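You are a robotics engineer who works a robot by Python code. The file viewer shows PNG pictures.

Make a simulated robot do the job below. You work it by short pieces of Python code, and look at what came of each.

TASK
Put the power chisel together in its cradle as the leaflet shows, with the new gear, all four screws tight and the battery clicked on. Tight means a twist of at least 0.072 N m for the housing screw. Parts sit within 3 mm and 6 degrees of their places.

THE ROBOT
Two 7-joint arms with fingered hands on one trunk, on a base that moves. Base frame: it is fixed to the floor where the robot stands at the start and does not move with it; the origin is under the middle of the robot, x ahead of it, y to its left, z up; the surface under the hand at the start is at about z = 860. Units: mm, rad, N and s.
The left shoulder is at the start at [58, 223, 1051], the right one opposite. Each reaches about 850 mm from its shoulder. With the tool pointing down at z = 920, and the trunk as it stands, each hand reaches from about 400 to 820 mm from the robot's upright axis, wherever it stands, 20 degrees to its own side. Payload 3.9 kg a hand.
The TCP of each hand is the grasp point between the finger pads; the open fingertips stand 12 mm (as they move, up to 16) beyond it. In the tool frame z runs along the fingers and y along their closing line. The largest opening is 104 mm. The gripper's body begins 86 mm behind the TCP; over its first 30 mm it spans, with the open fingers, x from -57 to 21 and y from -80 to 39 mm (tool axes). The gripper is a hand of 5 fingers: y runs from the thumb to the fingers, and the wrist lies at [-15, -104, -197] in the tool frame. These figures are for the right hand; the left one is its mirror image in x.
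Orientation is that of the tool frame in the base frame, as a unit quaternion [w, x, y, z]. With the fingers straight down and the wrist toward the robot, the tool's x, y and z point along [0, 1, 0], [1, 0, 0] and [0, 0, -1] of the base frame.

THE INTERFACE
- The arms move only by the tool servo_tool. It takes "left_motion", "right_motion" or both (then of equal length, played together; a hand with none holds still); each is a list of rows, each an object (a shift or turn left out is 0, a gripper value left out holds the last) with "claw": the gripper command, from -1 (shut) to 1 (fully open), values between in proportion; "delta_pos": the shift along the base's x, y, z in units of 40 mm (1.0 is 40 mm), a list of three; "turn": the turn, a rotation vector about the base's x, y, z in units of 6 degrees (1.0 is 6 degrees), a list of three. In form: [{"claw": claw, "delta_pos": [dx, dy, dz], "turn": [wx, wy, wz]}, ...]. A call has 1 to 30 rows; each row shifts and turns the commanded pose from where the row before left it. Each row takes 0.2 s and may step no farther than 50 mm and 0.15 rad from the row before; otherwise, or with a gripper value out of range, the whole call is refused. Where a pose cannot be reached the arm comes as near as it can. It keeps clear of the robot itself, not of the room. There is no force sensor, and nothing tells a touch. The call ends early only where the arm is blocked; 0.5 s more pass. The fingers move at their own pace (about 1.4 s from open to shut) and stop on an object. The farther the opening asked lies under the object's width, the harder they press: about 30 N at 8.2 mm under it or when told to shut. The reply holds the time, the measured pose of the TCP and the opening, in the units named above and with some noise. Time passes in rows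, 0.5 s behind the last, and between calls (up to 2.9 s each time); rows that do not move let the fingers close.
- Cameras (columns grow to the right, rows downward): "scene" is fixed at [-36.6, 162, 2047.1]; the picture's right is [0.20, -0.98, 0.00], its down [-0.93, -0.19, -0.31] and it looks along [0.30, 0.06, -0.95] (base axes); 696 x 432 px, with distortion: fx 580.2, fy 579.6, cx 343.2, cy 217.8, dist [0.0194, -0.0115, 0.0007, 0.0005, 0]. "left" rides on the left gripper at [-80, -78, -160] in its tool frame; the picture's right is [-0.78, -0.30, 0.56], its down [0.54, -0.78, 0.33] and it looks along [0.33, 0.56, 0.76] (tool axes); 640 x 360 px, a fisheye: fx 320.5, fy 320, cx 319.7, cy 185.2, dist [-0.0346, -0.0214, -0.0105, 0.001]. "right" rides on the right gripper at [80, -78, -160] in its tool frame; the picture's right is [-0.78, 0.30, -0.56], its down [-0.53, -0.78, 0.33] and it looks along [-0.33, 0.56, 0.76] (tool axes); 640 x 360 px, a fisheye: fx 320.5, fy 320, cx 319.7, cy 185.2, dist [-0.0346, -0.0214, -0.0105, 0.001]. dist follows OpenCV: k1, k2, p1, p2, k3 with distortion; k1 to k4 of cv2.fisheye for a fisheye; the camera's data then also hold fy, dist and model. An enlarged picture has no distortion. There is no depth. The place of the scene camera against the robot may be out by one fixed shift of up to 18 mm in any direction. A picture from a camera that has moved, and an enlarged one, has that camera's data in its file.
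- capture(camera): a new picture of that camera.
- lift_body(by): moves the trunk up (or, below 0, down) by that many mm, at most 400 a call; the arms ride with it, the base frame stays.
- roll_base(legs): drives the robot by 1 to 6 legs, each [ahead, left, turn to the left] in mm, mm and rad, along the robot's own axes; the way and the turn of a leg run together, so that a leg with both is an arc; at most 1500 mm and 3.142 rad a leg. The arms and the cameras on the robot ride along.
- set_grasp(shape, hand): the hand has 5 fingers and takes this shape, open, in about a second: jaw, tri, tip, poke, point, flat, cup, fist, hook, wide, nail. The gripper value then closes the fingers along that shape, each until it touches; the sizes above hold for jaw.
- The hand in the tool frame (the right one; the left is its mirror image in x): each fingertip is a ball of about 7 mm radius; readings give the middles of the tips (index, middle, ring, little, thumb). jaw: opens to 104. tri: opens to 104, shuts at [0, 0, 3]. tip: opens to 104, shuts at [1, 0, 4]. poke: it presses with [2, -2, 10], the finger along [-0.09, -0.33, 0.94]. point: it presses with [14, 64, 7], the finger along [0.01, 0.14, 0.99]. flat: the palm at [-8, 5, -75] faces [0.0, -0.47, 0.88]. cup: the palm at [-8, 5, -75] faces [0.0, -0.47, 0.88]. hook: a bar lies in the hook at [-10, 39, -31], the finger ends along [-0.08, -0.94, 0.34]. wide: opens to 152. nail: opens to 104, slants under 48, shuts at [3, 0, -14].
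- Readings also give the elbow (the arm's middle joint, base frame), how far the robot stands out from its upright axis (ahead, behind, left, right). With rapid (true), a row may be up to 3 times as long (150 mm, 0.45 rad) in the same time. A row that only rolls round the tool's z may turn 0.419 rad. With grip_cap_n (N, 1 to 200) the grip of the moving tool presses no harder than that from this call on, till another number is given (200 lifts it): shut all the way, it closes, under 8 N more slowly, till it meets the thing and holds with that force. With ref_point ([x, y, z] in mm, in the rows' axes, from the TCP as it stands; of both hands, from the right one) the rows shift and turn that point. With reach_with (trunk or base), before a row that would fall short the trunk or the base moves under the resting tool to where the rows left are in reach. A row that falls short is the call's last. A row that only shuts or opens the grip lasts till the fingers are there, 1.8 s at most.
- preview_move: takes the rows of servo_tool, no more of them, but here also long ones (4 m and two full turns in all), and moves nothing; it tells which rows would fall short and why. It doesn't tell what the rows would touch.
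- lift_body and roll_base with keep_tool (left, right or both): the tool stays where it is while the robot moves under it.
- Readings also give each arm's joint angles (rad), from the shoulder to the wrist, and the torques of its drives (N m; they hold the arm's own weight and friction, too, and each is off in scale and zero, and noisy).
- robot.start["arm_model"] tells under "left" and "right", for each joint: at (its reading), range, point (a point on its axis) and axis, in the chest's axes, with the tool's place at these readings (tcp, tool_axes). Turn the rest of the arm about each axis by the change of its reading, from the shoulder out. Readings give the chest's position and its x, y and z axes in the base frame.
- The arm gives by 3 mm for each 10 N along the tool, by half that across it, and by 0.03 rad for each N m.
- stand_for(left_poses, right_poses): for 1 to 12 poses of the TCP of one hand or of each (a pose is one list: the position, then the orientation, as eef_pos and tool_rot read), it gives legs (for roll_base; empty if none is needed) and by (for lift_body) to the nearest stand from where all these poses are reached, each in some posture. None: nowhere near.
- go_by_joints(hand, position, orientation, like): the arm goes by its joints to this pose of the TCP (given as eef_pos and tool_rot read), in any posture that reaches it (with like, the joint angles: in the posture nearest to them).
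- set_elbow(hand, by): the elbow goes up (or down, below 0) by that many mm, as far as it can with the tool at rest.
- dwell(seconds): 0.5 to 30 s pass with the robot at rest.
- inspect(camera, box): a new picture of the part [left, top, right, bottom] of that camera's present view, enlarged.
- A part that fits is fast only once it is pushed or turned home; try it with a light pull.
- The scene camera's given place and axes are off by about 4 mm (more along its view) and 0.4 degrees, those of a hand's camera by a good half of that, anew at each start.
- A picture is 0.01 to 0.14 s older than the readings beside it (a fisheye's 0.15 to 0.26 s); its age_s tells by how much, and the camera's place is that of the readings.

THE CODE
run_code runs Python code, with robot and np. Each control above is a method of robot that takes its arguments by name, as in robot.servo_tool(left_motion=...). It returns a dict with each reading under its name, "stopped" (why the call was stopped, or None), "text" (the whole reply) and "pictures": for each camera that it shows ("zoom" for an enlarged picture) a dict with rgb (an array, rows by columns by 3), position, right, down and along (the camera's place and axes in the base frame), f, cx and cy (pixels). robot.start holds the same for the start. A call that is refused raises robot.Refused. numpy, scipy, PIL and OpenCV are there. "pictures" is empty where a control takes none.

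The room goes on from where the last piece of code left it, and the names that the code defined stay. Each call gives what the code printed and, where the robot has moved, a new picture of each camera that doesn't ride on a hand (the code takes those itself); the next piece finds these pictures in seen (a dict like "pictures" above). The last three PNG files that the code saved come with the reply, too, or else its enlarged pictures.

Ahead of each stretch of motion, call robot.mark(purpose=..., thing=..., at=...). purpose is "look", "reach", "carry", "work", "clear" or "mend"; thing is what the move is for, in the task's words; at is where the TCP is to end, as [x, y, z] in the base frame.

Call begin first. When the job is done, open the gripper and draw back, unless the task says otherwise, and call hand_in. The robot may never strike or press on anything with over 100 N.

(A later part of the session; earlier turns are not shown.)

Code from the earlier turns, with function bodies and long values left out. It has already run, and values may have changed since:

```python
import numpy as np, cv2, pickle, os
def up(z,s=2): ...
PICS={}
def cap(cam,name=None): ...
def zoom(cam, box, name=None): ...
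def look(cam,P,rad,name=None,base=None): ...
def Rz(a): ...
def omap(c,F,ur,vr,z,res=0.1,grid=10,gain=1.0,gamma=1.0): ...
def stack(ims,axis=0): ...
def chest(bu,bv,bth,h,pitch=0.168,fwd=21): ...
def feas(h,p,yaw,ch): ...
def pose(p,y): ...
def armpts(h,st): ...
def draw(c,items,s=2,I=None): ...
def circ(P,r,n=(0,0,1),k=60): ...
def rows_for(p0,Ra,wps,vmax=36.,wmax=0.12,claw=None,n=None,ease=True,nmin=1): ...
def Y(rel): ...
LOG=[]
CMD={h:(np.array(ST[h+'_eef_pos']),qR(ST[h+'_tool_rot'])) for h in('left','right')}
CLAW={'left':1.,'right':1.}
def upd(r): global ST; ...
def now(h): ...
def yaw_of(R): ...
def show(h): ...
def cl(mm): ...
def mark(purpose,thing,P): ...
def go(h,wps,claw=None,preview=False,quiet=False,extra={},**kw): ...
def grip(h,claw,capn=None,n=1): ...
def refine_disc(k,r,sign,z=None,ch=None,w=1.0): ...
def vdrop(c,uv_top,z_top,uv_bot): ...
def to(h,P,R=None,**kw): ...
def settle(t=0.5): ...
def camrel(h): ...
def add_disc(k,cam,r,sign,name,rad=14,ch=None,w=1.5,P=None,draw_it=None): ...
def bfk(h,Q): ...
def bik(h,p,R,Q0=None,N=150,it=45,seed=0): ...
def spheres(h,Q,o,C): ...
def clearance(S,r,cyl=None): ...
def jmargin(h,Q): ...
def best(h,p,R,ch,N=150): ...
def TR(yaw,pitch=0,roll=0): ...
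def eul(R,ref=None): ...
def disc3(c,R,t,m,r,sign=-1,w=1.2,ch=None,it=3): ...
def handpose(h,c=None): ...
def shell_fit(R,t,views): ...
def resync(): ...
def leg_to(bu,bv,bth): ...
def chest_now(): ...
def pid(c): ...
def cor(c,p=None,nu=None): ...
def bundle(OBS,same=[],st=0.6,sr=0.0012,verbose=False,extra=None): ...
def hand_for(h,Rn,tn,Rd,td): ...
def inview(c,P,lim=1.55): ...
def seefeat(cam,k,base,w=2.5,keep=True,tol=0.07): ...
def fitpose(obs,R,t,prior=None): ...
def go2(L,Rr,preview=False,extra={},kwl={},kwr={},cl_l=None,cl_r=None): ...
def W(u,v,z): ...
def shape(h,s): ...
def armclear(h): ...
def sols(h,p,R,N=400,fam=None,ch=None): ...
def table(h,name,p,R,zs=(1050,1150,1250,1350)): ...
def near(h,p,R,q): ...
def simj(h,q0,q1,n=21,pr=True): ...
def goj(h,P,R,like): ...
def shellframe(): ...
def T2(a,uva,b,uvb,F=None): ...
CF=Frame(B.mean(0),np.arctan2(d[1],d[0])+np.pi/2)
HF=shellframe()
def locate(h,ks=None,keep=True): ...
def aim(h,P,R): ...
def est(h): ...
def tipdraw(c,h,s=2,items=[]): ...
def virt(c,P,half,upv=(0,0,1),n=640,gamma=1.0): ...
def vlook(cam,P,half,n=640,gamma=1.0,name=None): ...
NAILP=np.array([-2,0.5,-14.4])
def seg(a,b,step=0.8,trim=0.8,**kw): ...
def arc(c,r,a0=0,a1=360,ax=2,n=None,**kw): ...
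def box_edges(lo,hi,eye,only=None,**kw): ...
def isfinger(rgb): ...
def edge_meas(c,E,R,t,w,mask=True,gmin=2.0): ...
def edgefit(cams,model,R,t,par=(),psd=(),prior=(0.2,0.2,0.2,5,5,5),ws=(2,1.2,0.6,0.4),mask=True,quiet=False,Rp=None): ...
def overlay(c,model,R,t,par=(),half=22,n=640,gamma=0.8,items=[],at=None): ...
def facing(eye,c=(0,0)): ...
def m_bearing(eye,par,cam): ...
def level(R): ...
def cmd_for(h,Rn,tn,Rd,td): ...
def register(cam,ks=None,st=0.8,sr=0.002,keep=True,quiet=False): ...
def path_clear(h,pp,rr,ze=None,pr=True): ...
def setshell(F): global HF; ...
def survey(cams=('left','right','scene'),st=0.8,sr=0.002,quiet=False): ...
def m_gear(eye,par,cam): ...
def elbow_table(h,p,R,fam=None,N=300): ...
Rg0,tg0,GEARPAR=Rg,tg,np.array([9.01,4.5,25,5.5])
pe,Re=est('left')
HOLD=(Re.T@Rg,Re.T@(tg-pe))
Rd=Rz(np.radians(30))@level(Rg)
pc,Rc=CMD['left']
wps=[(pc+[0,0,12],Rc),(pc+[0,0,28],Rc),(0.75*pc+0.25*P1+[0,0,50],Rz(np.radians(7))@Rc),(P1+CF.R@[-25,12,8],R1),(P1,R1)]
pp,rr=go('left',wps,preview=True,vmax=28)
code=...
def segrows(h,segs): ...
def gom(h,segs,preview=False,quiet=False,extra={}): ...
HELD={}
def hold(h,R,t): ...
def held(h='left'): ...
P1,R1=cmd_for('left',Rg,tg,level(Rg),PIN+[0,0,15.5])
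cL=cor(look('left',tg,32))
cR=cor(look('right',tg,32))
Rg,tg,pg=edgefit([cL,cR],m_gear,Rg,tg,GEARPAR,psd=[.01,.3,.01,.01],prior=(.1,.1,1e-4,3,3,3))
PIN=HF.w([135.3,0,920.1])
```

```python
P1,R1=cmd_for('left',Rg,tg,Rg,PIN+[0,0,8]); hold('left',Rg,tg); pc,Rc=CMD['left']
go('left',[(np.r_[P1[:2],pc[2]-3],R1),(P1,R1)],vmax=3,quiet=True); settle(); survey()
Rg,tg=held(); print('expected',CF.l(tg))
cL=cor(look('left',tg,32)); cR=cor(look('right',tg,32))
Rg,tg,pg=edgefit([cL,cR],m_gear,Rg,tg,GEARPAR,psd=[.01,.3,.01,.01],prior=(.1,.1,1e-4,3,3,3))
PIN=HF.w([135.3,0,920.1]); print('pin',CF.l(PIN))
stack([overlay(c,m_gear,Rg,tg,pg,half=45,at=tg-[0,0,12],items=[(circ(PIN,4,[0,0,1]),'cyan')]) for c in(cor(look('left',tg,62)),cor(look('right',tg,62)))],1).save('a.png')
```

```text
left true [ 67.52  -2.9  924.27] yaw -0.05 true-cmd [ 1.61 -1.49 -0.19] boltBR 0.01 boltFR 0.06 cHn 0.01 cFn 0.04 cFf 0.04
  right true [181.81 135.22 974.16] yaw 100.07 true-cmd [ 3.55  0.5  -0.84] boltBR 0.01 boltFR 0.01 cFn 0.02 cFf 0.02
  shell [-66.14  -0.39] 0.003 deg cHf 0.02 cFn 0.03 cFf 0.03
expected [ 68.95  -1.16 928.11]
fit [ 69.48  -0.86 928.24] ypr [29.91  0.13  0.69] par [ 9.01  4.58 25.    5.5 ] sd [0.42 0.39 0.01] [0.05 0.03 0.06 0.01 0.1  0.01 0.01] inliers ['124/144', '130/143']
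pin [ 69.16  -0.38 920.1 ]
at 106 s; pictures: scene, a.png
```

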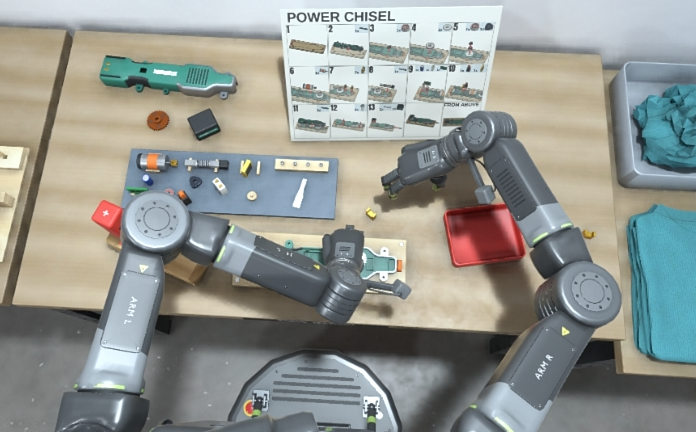

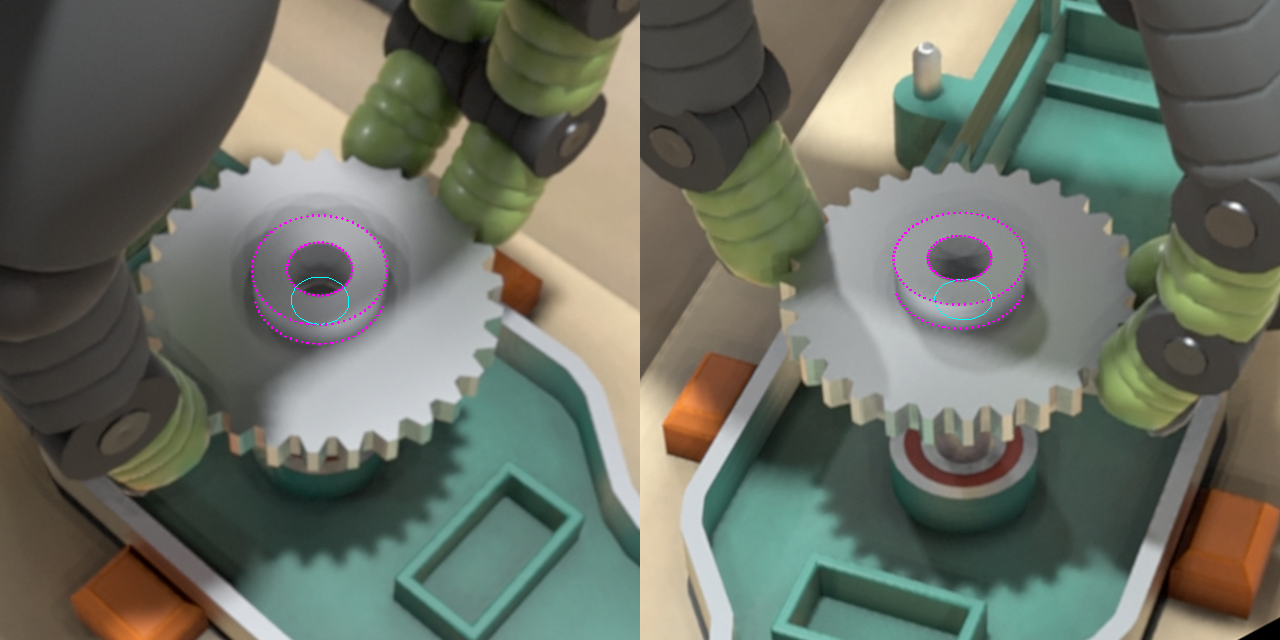

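```python
pc,Rc=CMD['left']; pe,Re=est('left')
d=PIN-tg; d[2]=0
go('left',[(pc+d+[0,0,-4],Rc),(pc+d+[0,0,906.0-pe[2]],Rc)],vmax=5,quiet=True)
mark('clear','new white gear',CMD['left'][0]+[0,0,50])
grip('left',cl(60)); settle(); survey()
tg=PIN+[0,0,-19]; 
cL=cor(look('left',tg,32)); cR=cor(look('right',tg,32))
Rg,tg,pg=edgefit([cL,cR],m_gear,CF.R,tg,GEARPAR,psd=[.01,.3,.01,.01],prior=(.1,.1,1e-4,3,3,3))
stack([overlay(c,m_gear,Rg,tg,pg,half=45,at=tg,items=[(circ(PIN,4,[0,0,1]),'cyan')]) for c in(cor(look('left',tg,62)),cor(look('right',tg,62)))],1).save('a.png')
```

```text
left t 109.0 uvz [ 64.84  -0.36 904.  ] yaw -0.02 err [-0.74  0.58 -2.19] [ 0.21  0.22 -0.14] open 59.4 tri stopped None
   q [ 1.44  0.01 -1.95  1.81  0.7  -1.47  2.  ] tau [13.87 -0.24  5.05  0.54 -0.7  -0.5  -0.03] elbow [-231.  -46. 1205.]
   tips [[-9.3, 36.8, 4.2], [8.4, 37.2, 3.7], [25.7, -6.6, -56.4], [35.9, -7.3, -61.6], [-0.1, -38.4, 2.5]]
  left true [ 67.53  -2.15 904.85] yaw -0.06 true-cmd [ 1.95 -1.21 -1.34] boltBR 0.02 boltFR 0.05 cHn 0.01 cFn 0.04 cFf 0.03
  right true [181.64 135.16 974.07] yaw 100.07 true-cmd [ 3.38  0.45 -0.93] boltBR 0.03 boltFR 0.00 cHf 0.01 cFn 0.02 cFf 0.02
  shell [-66.12  -0.4 ] -0.003 deg cHf 0.03 cFn 0.03 cFf 0.03
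fit [ 68.8   -0.44 900.53] ypr [ 0.   -0.33 -0.11] par [ 9.01  4.26 25.    5.5 ] sd [0.54 0.54 0.01] [0.05 0.03 0.08 0.01 0.11 0.01 0.01] inliers ['100/125', '89/121']
at 110 s; pictures: scene, a.png
```

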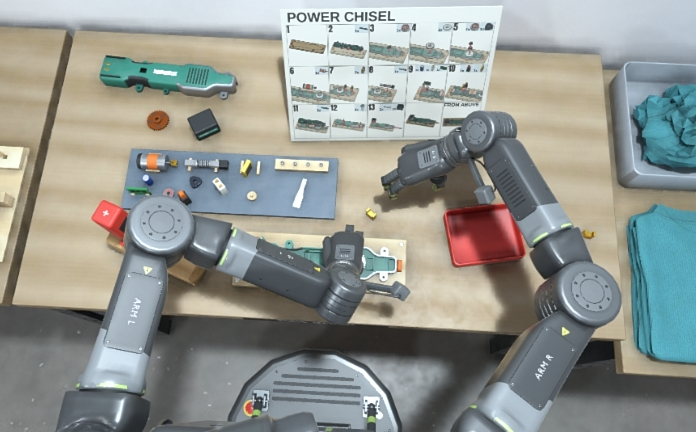

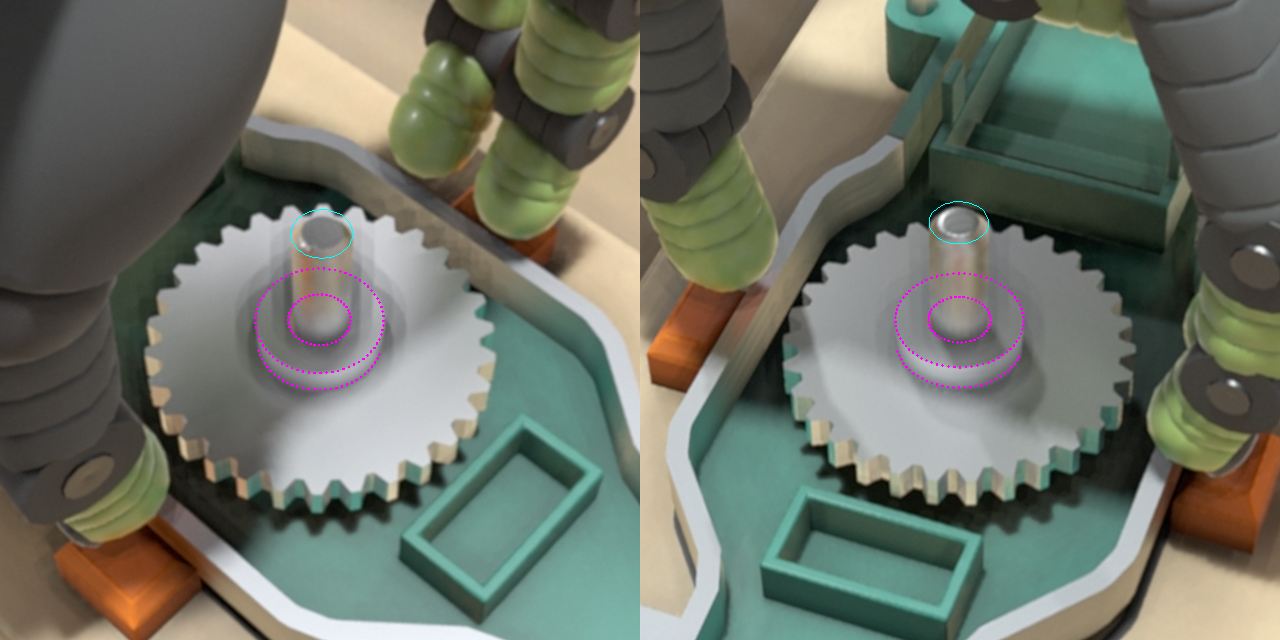

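```python
z1=zoom('scene',[448,20,498,66]); z2=zoom('scene',[322,72,412,106]); 
z3=look('scene',W(-283.4,162.8,879),30)
print(z1['rgb'].shape,z2['rgb'].shape)
up(z1,2).save('a.png'); up(z2,2).save('b.png')
omap(cor(look('scene',W(-290,150,879),75)),CF,(-360,-215),(95,215),879,res=0.125,grid=10,gamma=0.7).save('c.png')
```

```text
(434, 696, 3) (434, 696, 3)
at 110 s; pictures: a.png, b.png, c.png
```

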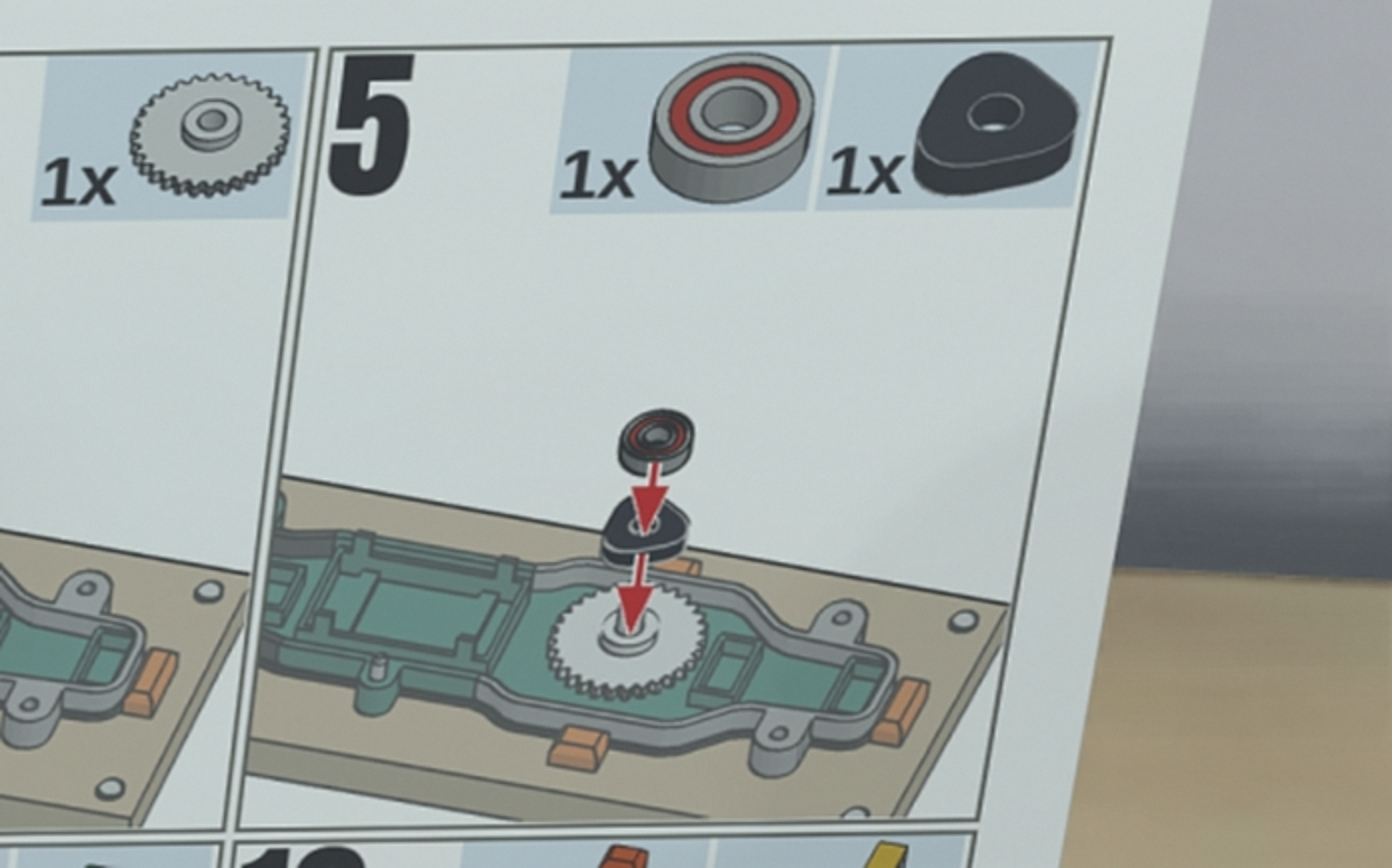

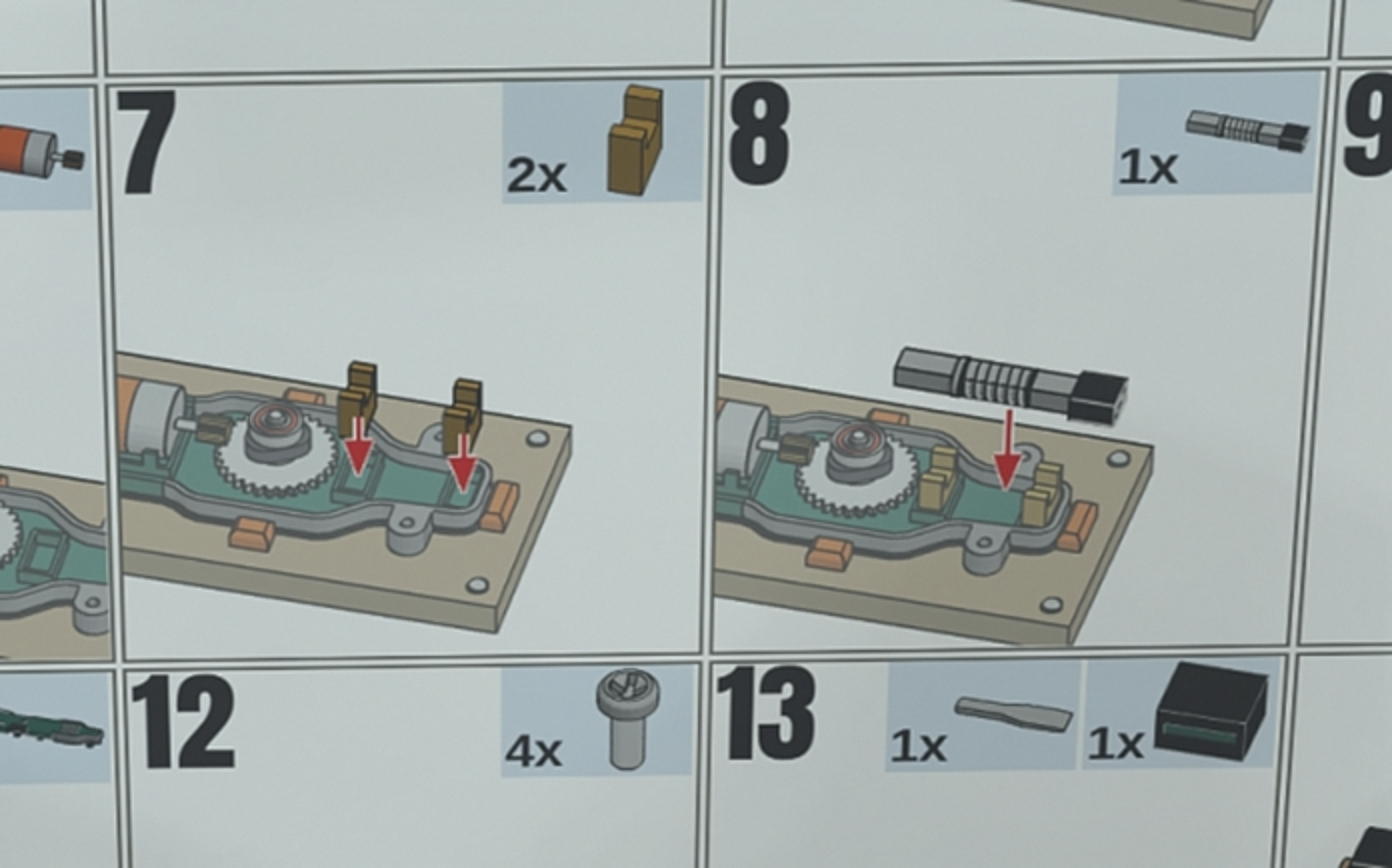

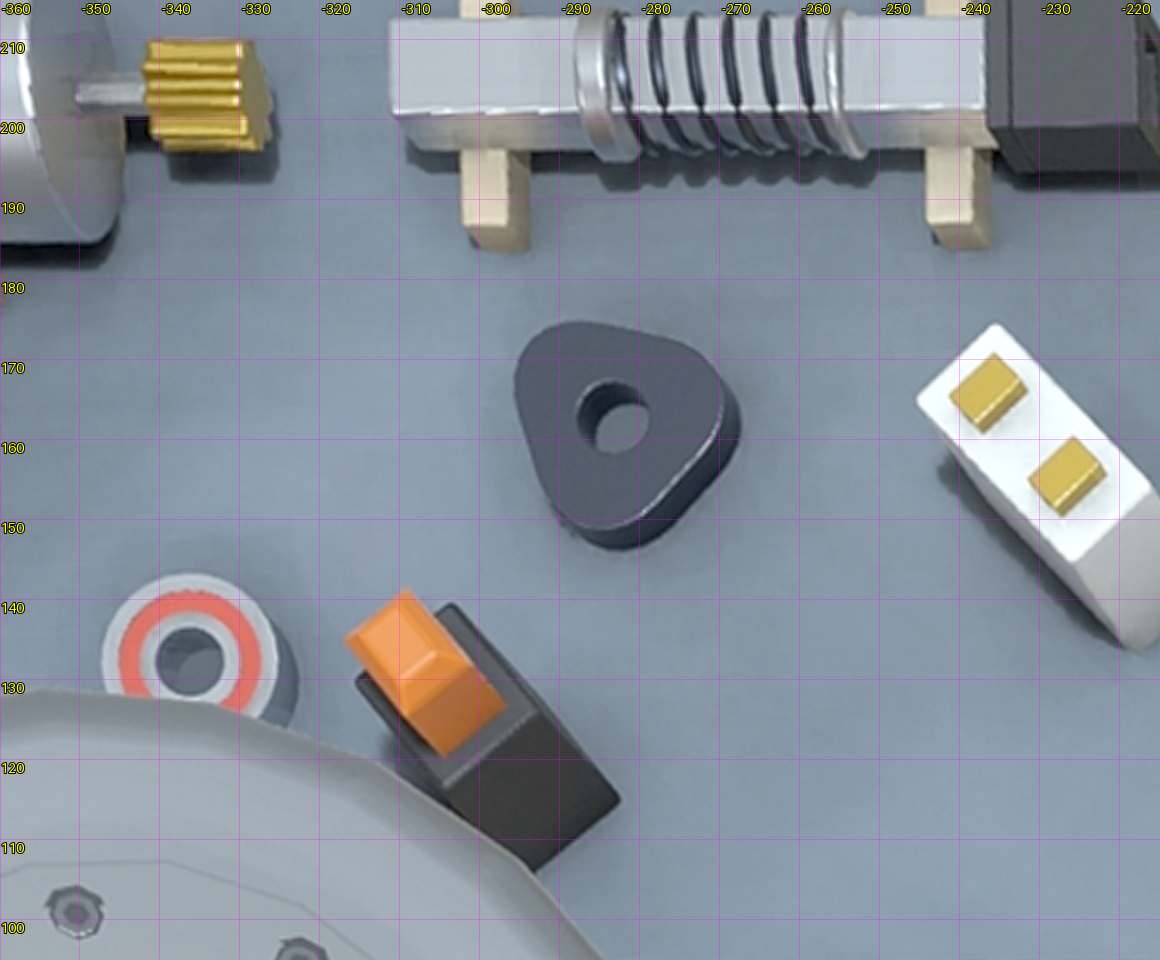

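```python
code='''
def m_cam(eye,par,cam):
    a,b,th=par; t=np.linspace(0,2*np.pi,120,endpoint=False); r=a+b*np.cos(3*t); dr=-3*b*np.sin(3*t)
    e=np.c_[np.cos(t),np.sin(t),0*t]; n=np.c_[-np.sin(t),np.cos(t),0*t]; T=dr[:,None]*e+r[:,None]*n; T/=np.linalg.norm(T,axis=1,keepdims=True)
    P=r[:,None]*e; N=np.c_[T[:,1],-T[:,0],0*t]; d=eye[:2]/np.linalg.norm(eye[:2]); f=(N[:,:2]@d)>0.3
    return [arc((0,0,0),4.4,w=0.8),dict(P=P,T=T,N=N),dict(P=P[f]-[0,0,th],T=T[f],N=N[f],wt=0.5)]
'''
exec(code); open('lib.py','a').write(code)
tc=W(-283.4,162.8,879.2); cS=cor(look('scene',tc,30))
Rc_,tc,pc_=edgefit([cS],m_cam,Rz(np.radians(19))@CF.R,tc,[12.5,1.5,9.5],psd=[1,1,2],prior=(1e-4,1e-4,.3,3,3,.01))
overlay(cS,m_cam,Rc_,tc,pc_,half=22).save('a.png')
for l in LOG:
    if l.get('left_shape')=='nail': print(l['time'],l['left_opening'],l['left_fingertips'])
NP=np.array(NAILP)
for yaw,roll in((30,6),(40,6),(49,6),(49,15),(60,6)):
    R=TR(yaw,0,roll); print('yaw',yaw,roll); elbow_table('left',CF.l(W(-283.4,162.8,876.5)-R@NP),R,N=200)
```

```text
fit [-283.21  162.61  879.2 ] ypr [17.37 -0.   -0.  ] par [12.68  1.47  7.72] sd [0.01 0.01 0.45] [0.03 0.03 0.01 0.03 0.03 0.17] inliers ['186/210']
68.6 95.0 [[0.4, 55.1, 3.1], [8.1, -2.8, -47.1], [24.1, -7.1, -55.3], [35.8, -7.7, -62.6], [-0.1, -58.9, 1.9]]
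70.7 33.4 [[-1.9, 23.4, -14.1], [8.1, -2.8, -47.1], [24.1, -7.1, -55.3], [35.8, -7.7, -62.6], [-1.5, -25.0, -14.7]]
71.2 33.6 [[-1.9, 23.4, -14.1], [8.1, -2.8, -47.1], [24.1, -7.1, -55.3], [35.8, -7.7, -62.6], [-1.5, -25.0, -14.7]]
72.9 33.6 [[-1.9, 23.4, -14.1], [8.1, -2.8, -47.1], [24.1, -7.1, -55.3], [35.8, -7.7, -62.6], [-1.5, -25.0, -14.7]]
74.6 34.4 [[-1.9, 23.4, -14.1], [8.1, -2.8, -47.1], [24.1, -7.1, -55.3], [35.8, -7.7, -62.6], [-1.5, -25.0, -14.7]]
75.1 34.4 [[-1.9, 23.4, -14.1], [8.1, -2.8, -47.1], [24.1, -7.1, -55.3], [35.8, -7.7, -62.6], [-1.5, -25.0, -14.7]]
76.4 16.5 [[-2.5, 14.2, -13.6], [7.6, -2.8, -47.5], [25.2, -7.4, -55.9], [35.5, -8.3, -63.0], [-2.1, -18.9, -14.6]]
76.9 14.9 [[-2.5, 14.2, -13.6], [7.7, -2.7, -52.9], [25.7, -6.7, -60.5], [36.5, -7.7, -66.0], [-2.8, -16.1, -15.4]]
77.9 13.7 [[-4.4, 13.7, -12.6], [7.5, -2.3, -57.3], [24.4, -4.7, -64.2], [37.5, -5.7, -69.2], [-2.8, -16.1, -15.4]]
78.4 13.6 [[-4.4, 13.7, -12.6], [7.5, -2.3, -57.3], [24.4, -4.7, -64.2], [37.5, -5.7, -69.2], [-2.8, -16.1, -15.4]]
81.7 13.6 [[-4.0, 14.7, -13.0], [7.5, -2.3, -57.3], [24.4, -4.7, -64.2], [37.5, -5.7, -69.2], [-2.8, -16.1, -15.4]]
82.2 13.6 [[-4.0, 14.7, -13.0], [7.5, -2.3, -57.3], [24.4, -4.7, -64.2], [37.5, -5.7, -69.2], [-2.8, -16.1, -15.4]]
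83.7 13.8 [[-4.0, 14.7, -13.0], [7.5, -2.3, -57.3], [24.4, -4.7, -64.2], [37.5, -5.7, -69.2], [-1.9, -16.9, -15.1]]
84.2 13.8 [[-4.0, 14.7, -13.0], [7.5, -2.3, -57.3], [24.4, -4.7, -64.2], [37.5, -5.7, -69.2], [-1.9, -16.9, -15.1]]
86.0 13.8 [[-2.7, 13.5, -13.3], [7.5, -2.3, -57.3], [24.4, -4.7, -64.2], [37.5, -5.7, -69.2], [-1.9, -16.9, -15.1]]
86.5 13.8 [[-2.7, 13.5, -13.3], [7.5, -2.3, -57.3], [24.4, -4.7, -64.2], [37.5, -5.7, -69.2], [-1.9, -16.9, -15.1]]
88.0 36.0 [[-2.2, 24.4, -14.4], [8.4, -3.6, -47.6], [25.8, -5.8, -57.8], [36.8, -6.3, -63.9], [-1.6, -26.2, -15.4]]
89.5 36.0 [[-2.2, 24.4, -14.4], [8.4, -3.6, -47.6], [24.8, -7.2, -55.1], [36.6, -9.2, -61.4], [-1.6, -26.2, -15.4]]
yaw 30 6
  elbow [-435. -134. 1141.] clr -13 margin 0.67 [ 1.12  0.69 -1.51  1.51  0.56 -1.34  1.5 ]
  elbow [-434. -121. 1171.] clr -10 margin 0.74 [ 1.25  0.69 -1.72  1.51  0.64 -1.27  1.6 ]
  elbow [-428. -108. 1200.] clr 0 margin 0.65 [ 1.39  0.66 -1.92  1.51  0.73 -1.2   1.7 ]
  elbow [-419.  -99. 1222.] clr 10 margin 0.49 [ 1.48  0.63 -2.07  1.51  0.79 -1.14  1.77]
  elbow [-395.  -82. 1261.] clr 24 margin 0.23 [ 1.64  0.53 -2.34  1.51  0.9  -1.01  1.9 ]
  elbow [-375.  -73. 1282.] clr 28 margin 0.08 [ 1.71  0.46 -2.49  1.51  0.96 -0.92  1.98]
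yaw 40 6
  elbow [-421. -122. 1142.] clr -11 margin 0.57 [ 1.14  0.64 -1.53  1.46  0.59 -1.44  1.64]
  elbow [-420. -113. 1164.] clr -7 margin 0.62 [ 1.24  0.63 -1.68  1.46  0.67 -1.39  1.71]
  elbow [-411.  -96. 1205.] clr 11 margin 0.60 [ 1.42  0.6  -1.96  1.46  0.81 -1.28  1.84]
  elbow [-393.  -81. 1241.] clr 28 margin 0.36 [ 1.56  0.53 -2.21  1.46  0.93 -1.17  1.94]
  elbow [-370.  -70. 1270.] clr 38 margin 0.15 [ 1.67  0.44 -2.41  1.46  1.04 -1.05  2.03]
yaw 49 6
  elbow [-407. -113. 1141.] clr -8 margin 0.48 [ 1.15  0.59 -1.53  1.4   0.63 -1.53  1.76]
  elbow [-405. -100. 1173.] clr 2 margin 0.56 [ 1.29  0.58 -1.75  1.4   0.76 -1.45  1.85]
  elbow [-397.  -88. 1204.] clr 17 margin 0.60 [ 1.41  0.55 -1.96  1.4   0.88 -1.36  1.94]
  elbow [-388.  -80. 1224.] clr 28 margin 0.47 [ 1.5   0.51 -2.1   1.4   0.96 -1.29  1.99]
  elbow [-365.  -68. 1257.] clr 45 margin 0.23 [ 1.62  0.43 -2.34  1.4   1.1  -1.16  2.07]
yaw 49 15
  elbow [-380.  -98. 1141.] clr -2 margin 0.38 [ 1.17  0.5  -1.54  1.27  0.65 -1.62  1.64]
  elbow [-379.  -89. 1163.] clr 7 margin 0.44 [ 1.26  0.49 -1.7   1.27  0.77 -1.57  1.71]
  elbow [-374.  -80. 1188.] clr 20 margin 0.51 [ 1.36  0.47 -1.88  1.27  0.89 -1.5   1.77]
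  elbow [-360.  -68. 1220.] clr 42 margin 0.46 [ 1.49  0.42 -2.11  1.27  1.05 -1.38  1.85]
  elbow [-346.  -61. 1241.] clr 56 margin 0.30 [ 1.56  0.37 -2.27  1.27  1.16 -1.3   1.89]
yaw 60 6
  elbow [-389. -100. 1147.] clr -3 margin 0.41 [ 1.19  0.53 -1.58  1.31  0.71 -1.6   1.9 ]
  elbow [-388.  -92. 1168.] clr 5 margin 0.46 [ 1.28  0.52 -1.72  1.31  0.81 -1.54  1.96]
  elbow [-383.  -83. 1191.] clr 18 margin 0.53 [ 1.37  0.5  -1.88  1.31  0.92 -1.48  2.02]
  elbow [-369.  -72. 1223.] clr 38 margin 0.46 [ 1.49  0.45 -2.11  1.31  1.07 -1.37  2.09]
  elbow [-353.  -63. 1247.] clr 53 margin 0.28 [ 1.59  0.39 -2.29  1.31  1.19 -1.27  2.14]
at 110 s; pictures: a.png
```

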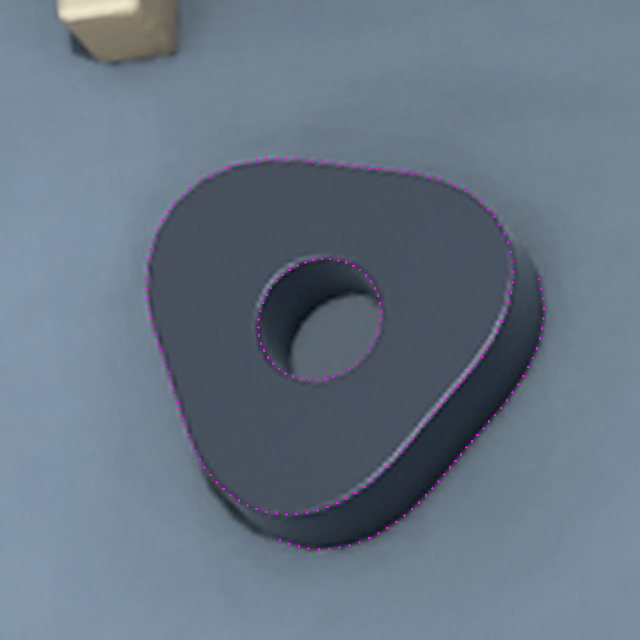

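```python
print([k for k in PICS if not k.startswith('f')])
print(os.listdir('.'))
c=cor(zoom('right',[0,0,640,360])); 
up(cap('right'),2).save('a.png')
up(vlook('right',W(-290,165,885),75,n=1100,gamma=0.8),1).save('b.png')
```

```text
['L0a', 'L0b', 'L0c', 'L0d', 'L0e', 'S0e', 'L0f', 'L0g', 'Sa', 'Sb', 'Sc', 'Sd', 'R0a', 'R0b', 'L0h', 'R0c', 'Scr', 'Sls', 'Smat', 'Sus', 'Sg2', 'S0', 'Sleaf', 'R1', 'S1ls', 'R1a', 'R1b', 'R1c', 'S1a', 'S1b', 'R2a', 'S2', 'R2n', 'R2f', 'R3a', 'S3', 'R4a', 'R4', 'S4', 'R4b', 'R4c', 'R5', 'R5n', 'R5f', 'S5', 'S6', 'R6', 'R6a', 'Sm1', 'Sdrv', 'Sm2', 'Sm3', 'Sus1', 'Sus2', 'Sbat', 'Sg1', 'S_boltBL', 'S_boltFL', 'S_boltBR', 'S_boltFR', 'R7', 'L7', 'S_brgA', 'S_brgB', 'S_gear', 'R7_brgA', 'R7_brgB', 'R7_gear', 'R7_boltFL', 'L7_brgA', 'L7_brgB', 'L7_gear', 'L7_boltFL', 'L7_boltBL', 'R7s', 'R7t', 'R7u', 'L7d', 'R7c', 'S7a', 'S8', 'R8', 'S9', 'R10a', 'S10c', 'S10a', 'S10b', 'R10b', 'R10g', 'R10cam', 'R10bb', 'R10g1', 'L12', 'R12', 'L13', 'L14', 'L15', 'R15', 'L16b', 'R16', 'L16']
['now.json', '.link', 'leaflet.png', '.new', 'a.png', '.mark', 'c.png', '.shown', 'lib.py', 'printed.txt', 'pics', 'b.png']
at 110 s; pictures: a.png, b.png
```

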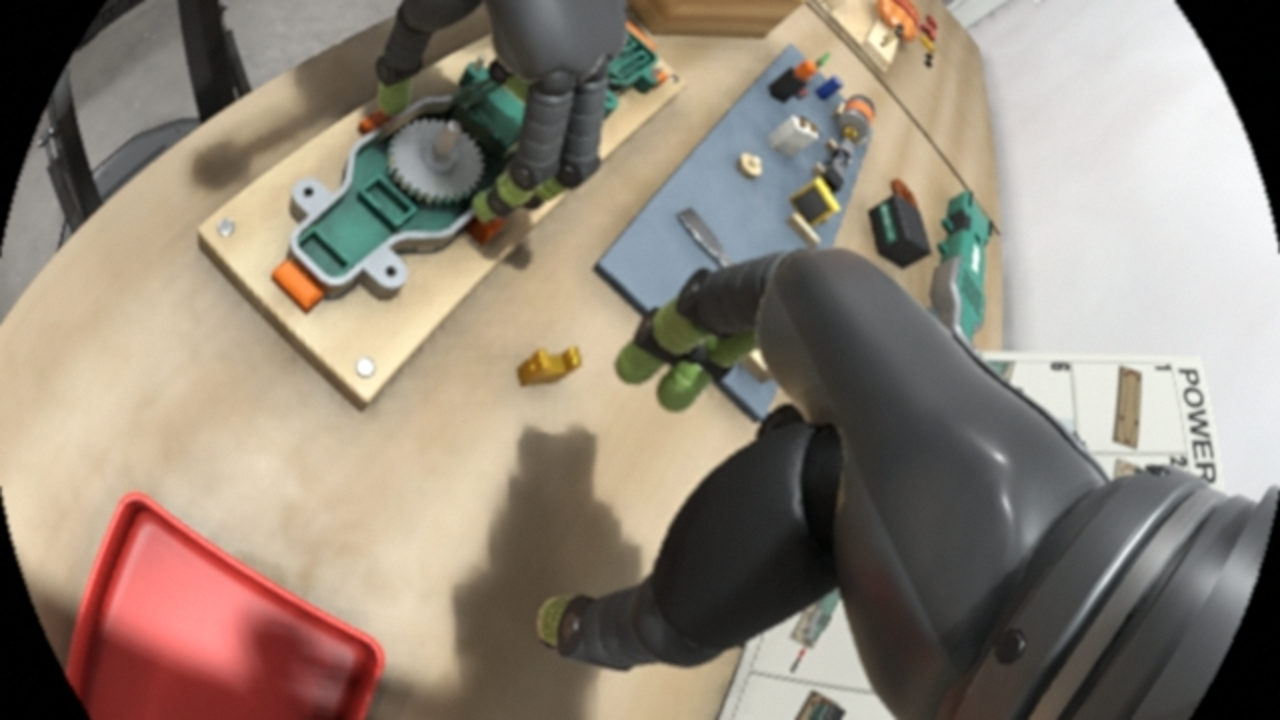

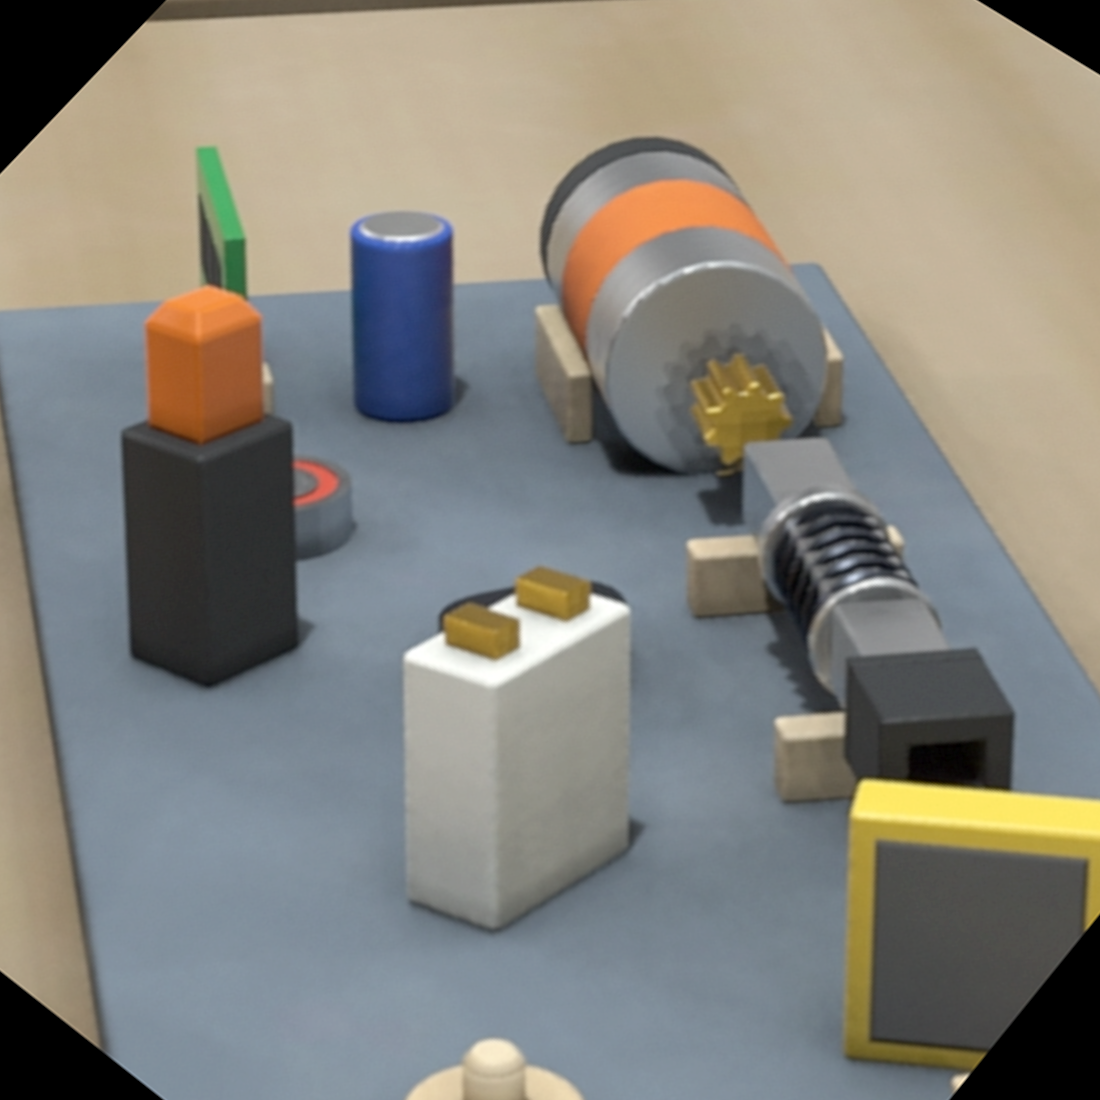

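```python
code='''
def hidden(P,eye,boxes,eps=0.15):
    """is the way from P to the eye through one of the boxes?"""
    d=eye-P; d=np.where(np.abs(d)<1e-9,1e-9,d); hid=np.zeros(len(P),bool)
    for lo,hi in boxes:
        t0=(np.array(lo)+eps-P)/d; t1=(np.array(hi)-eps-P)/d
        hid|=np.maximum(np.minimum(t0,t1).max(1),1e-4)<np.minimum(np.maximum(t0,t1).min(1),1)
    return hid
def nseg(a,b,n,**kw):
    a=np.array(a,float); b=np.array(b,float); L=np.linalg.norm(b-a); s=np.linspace(0.9/L,1-0.9/L,n)
    return dict(P=a+s[:,None]*(b-a),T=np.tile((b-a)/L,(n,1)),**kw)
def boxmodel(fn,par0,sil=False):
    """fn(par)->list of (lo,hi); the same points are kept as par changes"""
    B0=fn(np.array(par0,float))
    def m(eye,par,cam):
        B=fn(par); out=[]
        for (lo,hi),(lo0,hi0) in zip(B,B0):
            for a in range(3):
                b,c=(a+1)%3,(a+2)%3; n=max(3,int((hi0[a]-lo0[a]-1.8)/0.8))
                for sb in(0,1):
                    for sc in(0,1):
                        def ends(lo,hi):
                            p=np.zeros(3); p[b]=(lo,hi)[sb][b]; p[c]=(lo,hi)[sc][c]; q=p.copy(); p[a]=lo[a]; q[a]=hi[a]; return p,q
                        p,q=ends(lo0,hi0); vb=(eye[b]-p[b])*(2*sb-1)>0; vc=(eye[c]-p[c])*(2*sc-1)>0
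                        if not(vb or vc): continue
                        ok=~hidden(nseg(p,q,n)['P'],eye,B0)
                        if ok.sum()<2: continue
                        e=nseg(*ends(lo,hi),n,wt=0.6 if(vb and vc) else 1); e['P']=e['P'][ok]; e['T']=e['T'][ok]; out.append(e)
        return out
    return m
def cb(x,y,z0,z1,cx=0,cy=0): return ([cx-x/2,cy-y/2,z0],[cx+x/2,cy+y/2,z1])
def RZ(deg): return Rz(np.radians(deg))@CF.R
PART={}
'''
exec(code); open('lib.py','a').write(code)
FLAT=(1e-4,1e-4,.2,4,4,0.3)
f_sw=lambda p:[cb(p[0],p[1],0,p[2]),cb(p[3],p[4],p[2],p[5])]
f_term=lambda p:[cb(p[0],p[1],0,p[2]),cb(p[3],p[4],p[2],p[5],0,p[6]),cb(p[3],p[4],p[2],p[5],0,-p[6])]
f_yel=lambda p:[cb(p[0],p[1],0,p[2])]
ims=[]
for k,f,p0,t0,yaw,sS in(('switch',f_sw,[18,16,38,12,10,52],(-296.1,119.7),128.6,'Sm1'),('term',f_term,[14,28,34,7,5,38,7],(-224.5,150.7),43,None),('yellow',f_yel,[9,30,32],(-172.4,195.8),-21,None)):
    t=W(*t0,869.6); cs=[cor(look(c,t+[0,0,22],42)) for c in('scene','right')]
    R=RZ(yaw)
    for it in range(2):
        m=boxmodel(f,p0); R,t,p0=edgefit(cs,m,R,t,p0,psd=[1.5]*len(p0),prior=FLAT,mask=False,quiet=it==0)
    PART[k]=(R,t,p0); ims.append(stack([overlay(c,m,R,t,p0,half=36,n=460,at=t+[0,0,22]) for c in cs],0))
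stack(ims,1).save('a.png')
```

```text
fit [-296.15  119.29  869.96] ypr [128.83  -0.    -0.  ] par [16.76 15.87 34.   11.44 10.03 50.86] sd [0.01 0.01 0.2 ] [0.04 0.02 0.08 0.08 0.06 0.1  0.11 0.07 0.12] inliers ['223/324', '190/263']
fit [-224.46  150.41  869.82] ypr [43.61  0.   -0.  ] par [13.76 27.39 34.19  7.93  4.48 38.21  7.  ] sd [0.01 0.01 0.11] [0.04 0.03 0.05 0.04 0.11 0.09 0.11 0.12 0.08 0.05] inliers ['247/331', '183/311']
fit [-172.6   195.72  869.99] ypr [-20.48   0.     0.  ] par [ 8.55 29.79 31.94] sd [0.01 0.01 0.2 ] [0.03 0.03 0.08 0.08 0.06 0.1 ] inliers ['150/240', '155/226']
at 110 s; pictures: a.png
```

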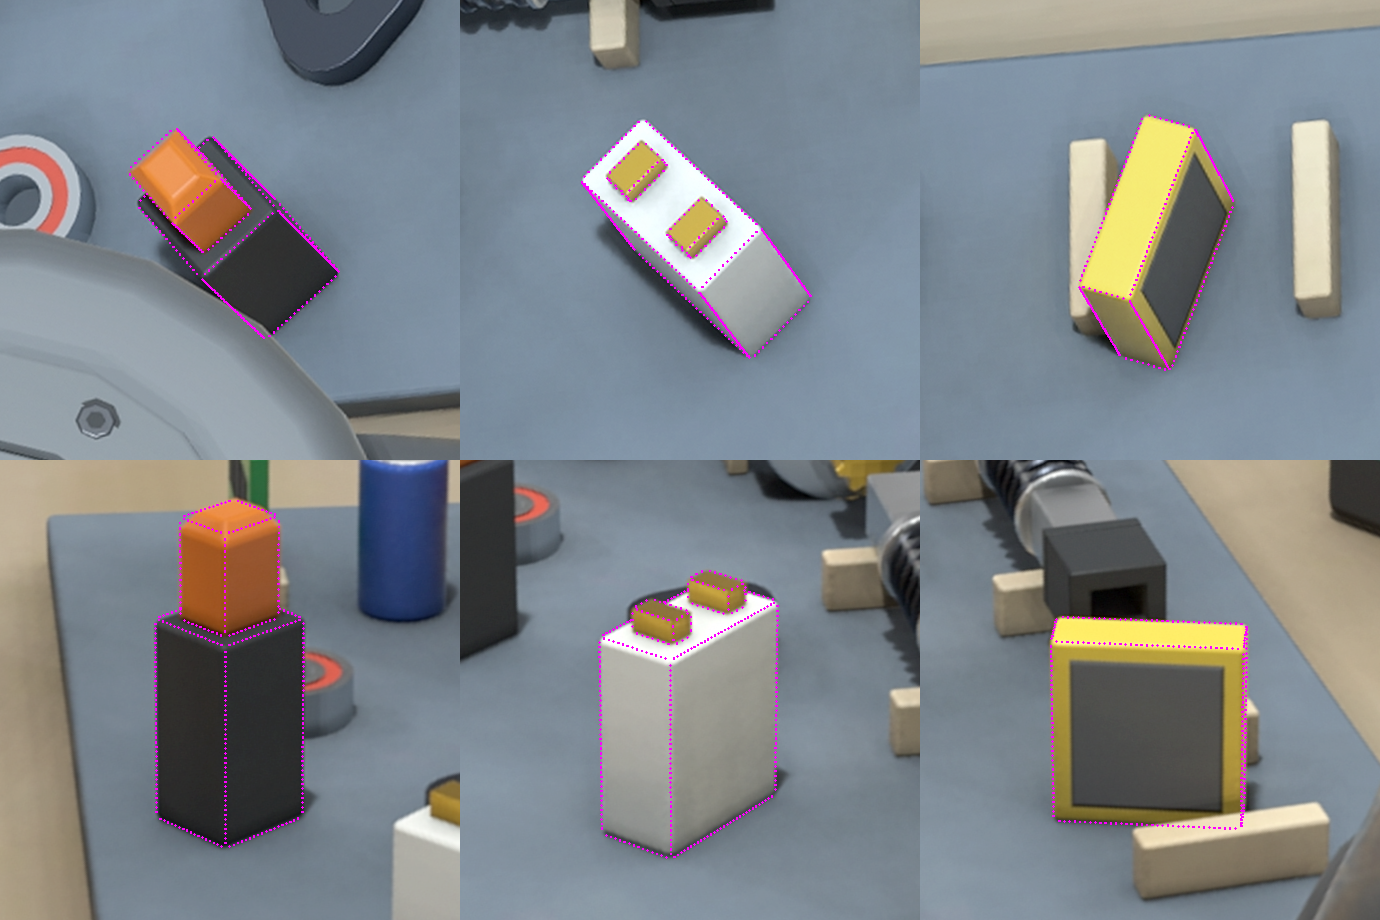

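```python
code='''
def cylx(x0,x1,r,eye,n=None,ends=(0,1),ax=0,**kw):
    """cylinder along an axis through the origin: its two outlines and its rims"""
    e=np.eye(3); a,b,c=e[ax],e[(ax+1)%3],e[(ax+2)%3]; ey=np.array([eye@b,eye@c]); d=np.linalg.norm(ey); th=np.arctan2(ey[1],ey[0]); al=np.arccos(r/d); out=[]
    n=n or 20
    for s in(-1,1):
        o=r*(np.cos(th+s*al)*b+np.sin(th+s*al)*c); out.append(nseg(o+x0*a,o+x1*a,n,**kw))
    for i,x in enumerate((x0,x1)):
        if i not in ends: continue
        if (eye@a-x)*(2*i-1)>0: out.append(arc(x*a,r,ax=ax,n=60,**kw))
        else: out.append(arc(x*a,r,np.degrees(th)-80,np.degrees(th)+80,ax=ax,n=30,**kw))
    return out
def cull(E,eye,boxes):
    out=[]
    for e in E:
        ok=~hidden(e['P'],eye,boxes)
        if ok.sum()>1: out.append({k:(v[ok] if k in('P','T','N') else v) for k,v in e.items()})
    return out
'''
exec(code); open('lib.py','a').write(code)
cS=cor(look('scene',W(-265,203,885),62)); cR=cor(look('right',W(-265,203,885),45))
omap(cS,CF,(-320,-200),(178,228),891,res=0.09,grid=5,gamma=0.7).save('a.png')
vR=virt(cR,W(-255,203,885),36,n=900,gamma=0.7); up(vR,1).save('b.png')
cS2=cor(look('scene',W(-380,170,890),72)); omap(cS2,CF,(-430,-315),(115,228),887,res=0.11,grid=10,gamma=0.7).save('c.png')
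```

```text
at 110 s; pictures: a.png, b.png, c.png
```

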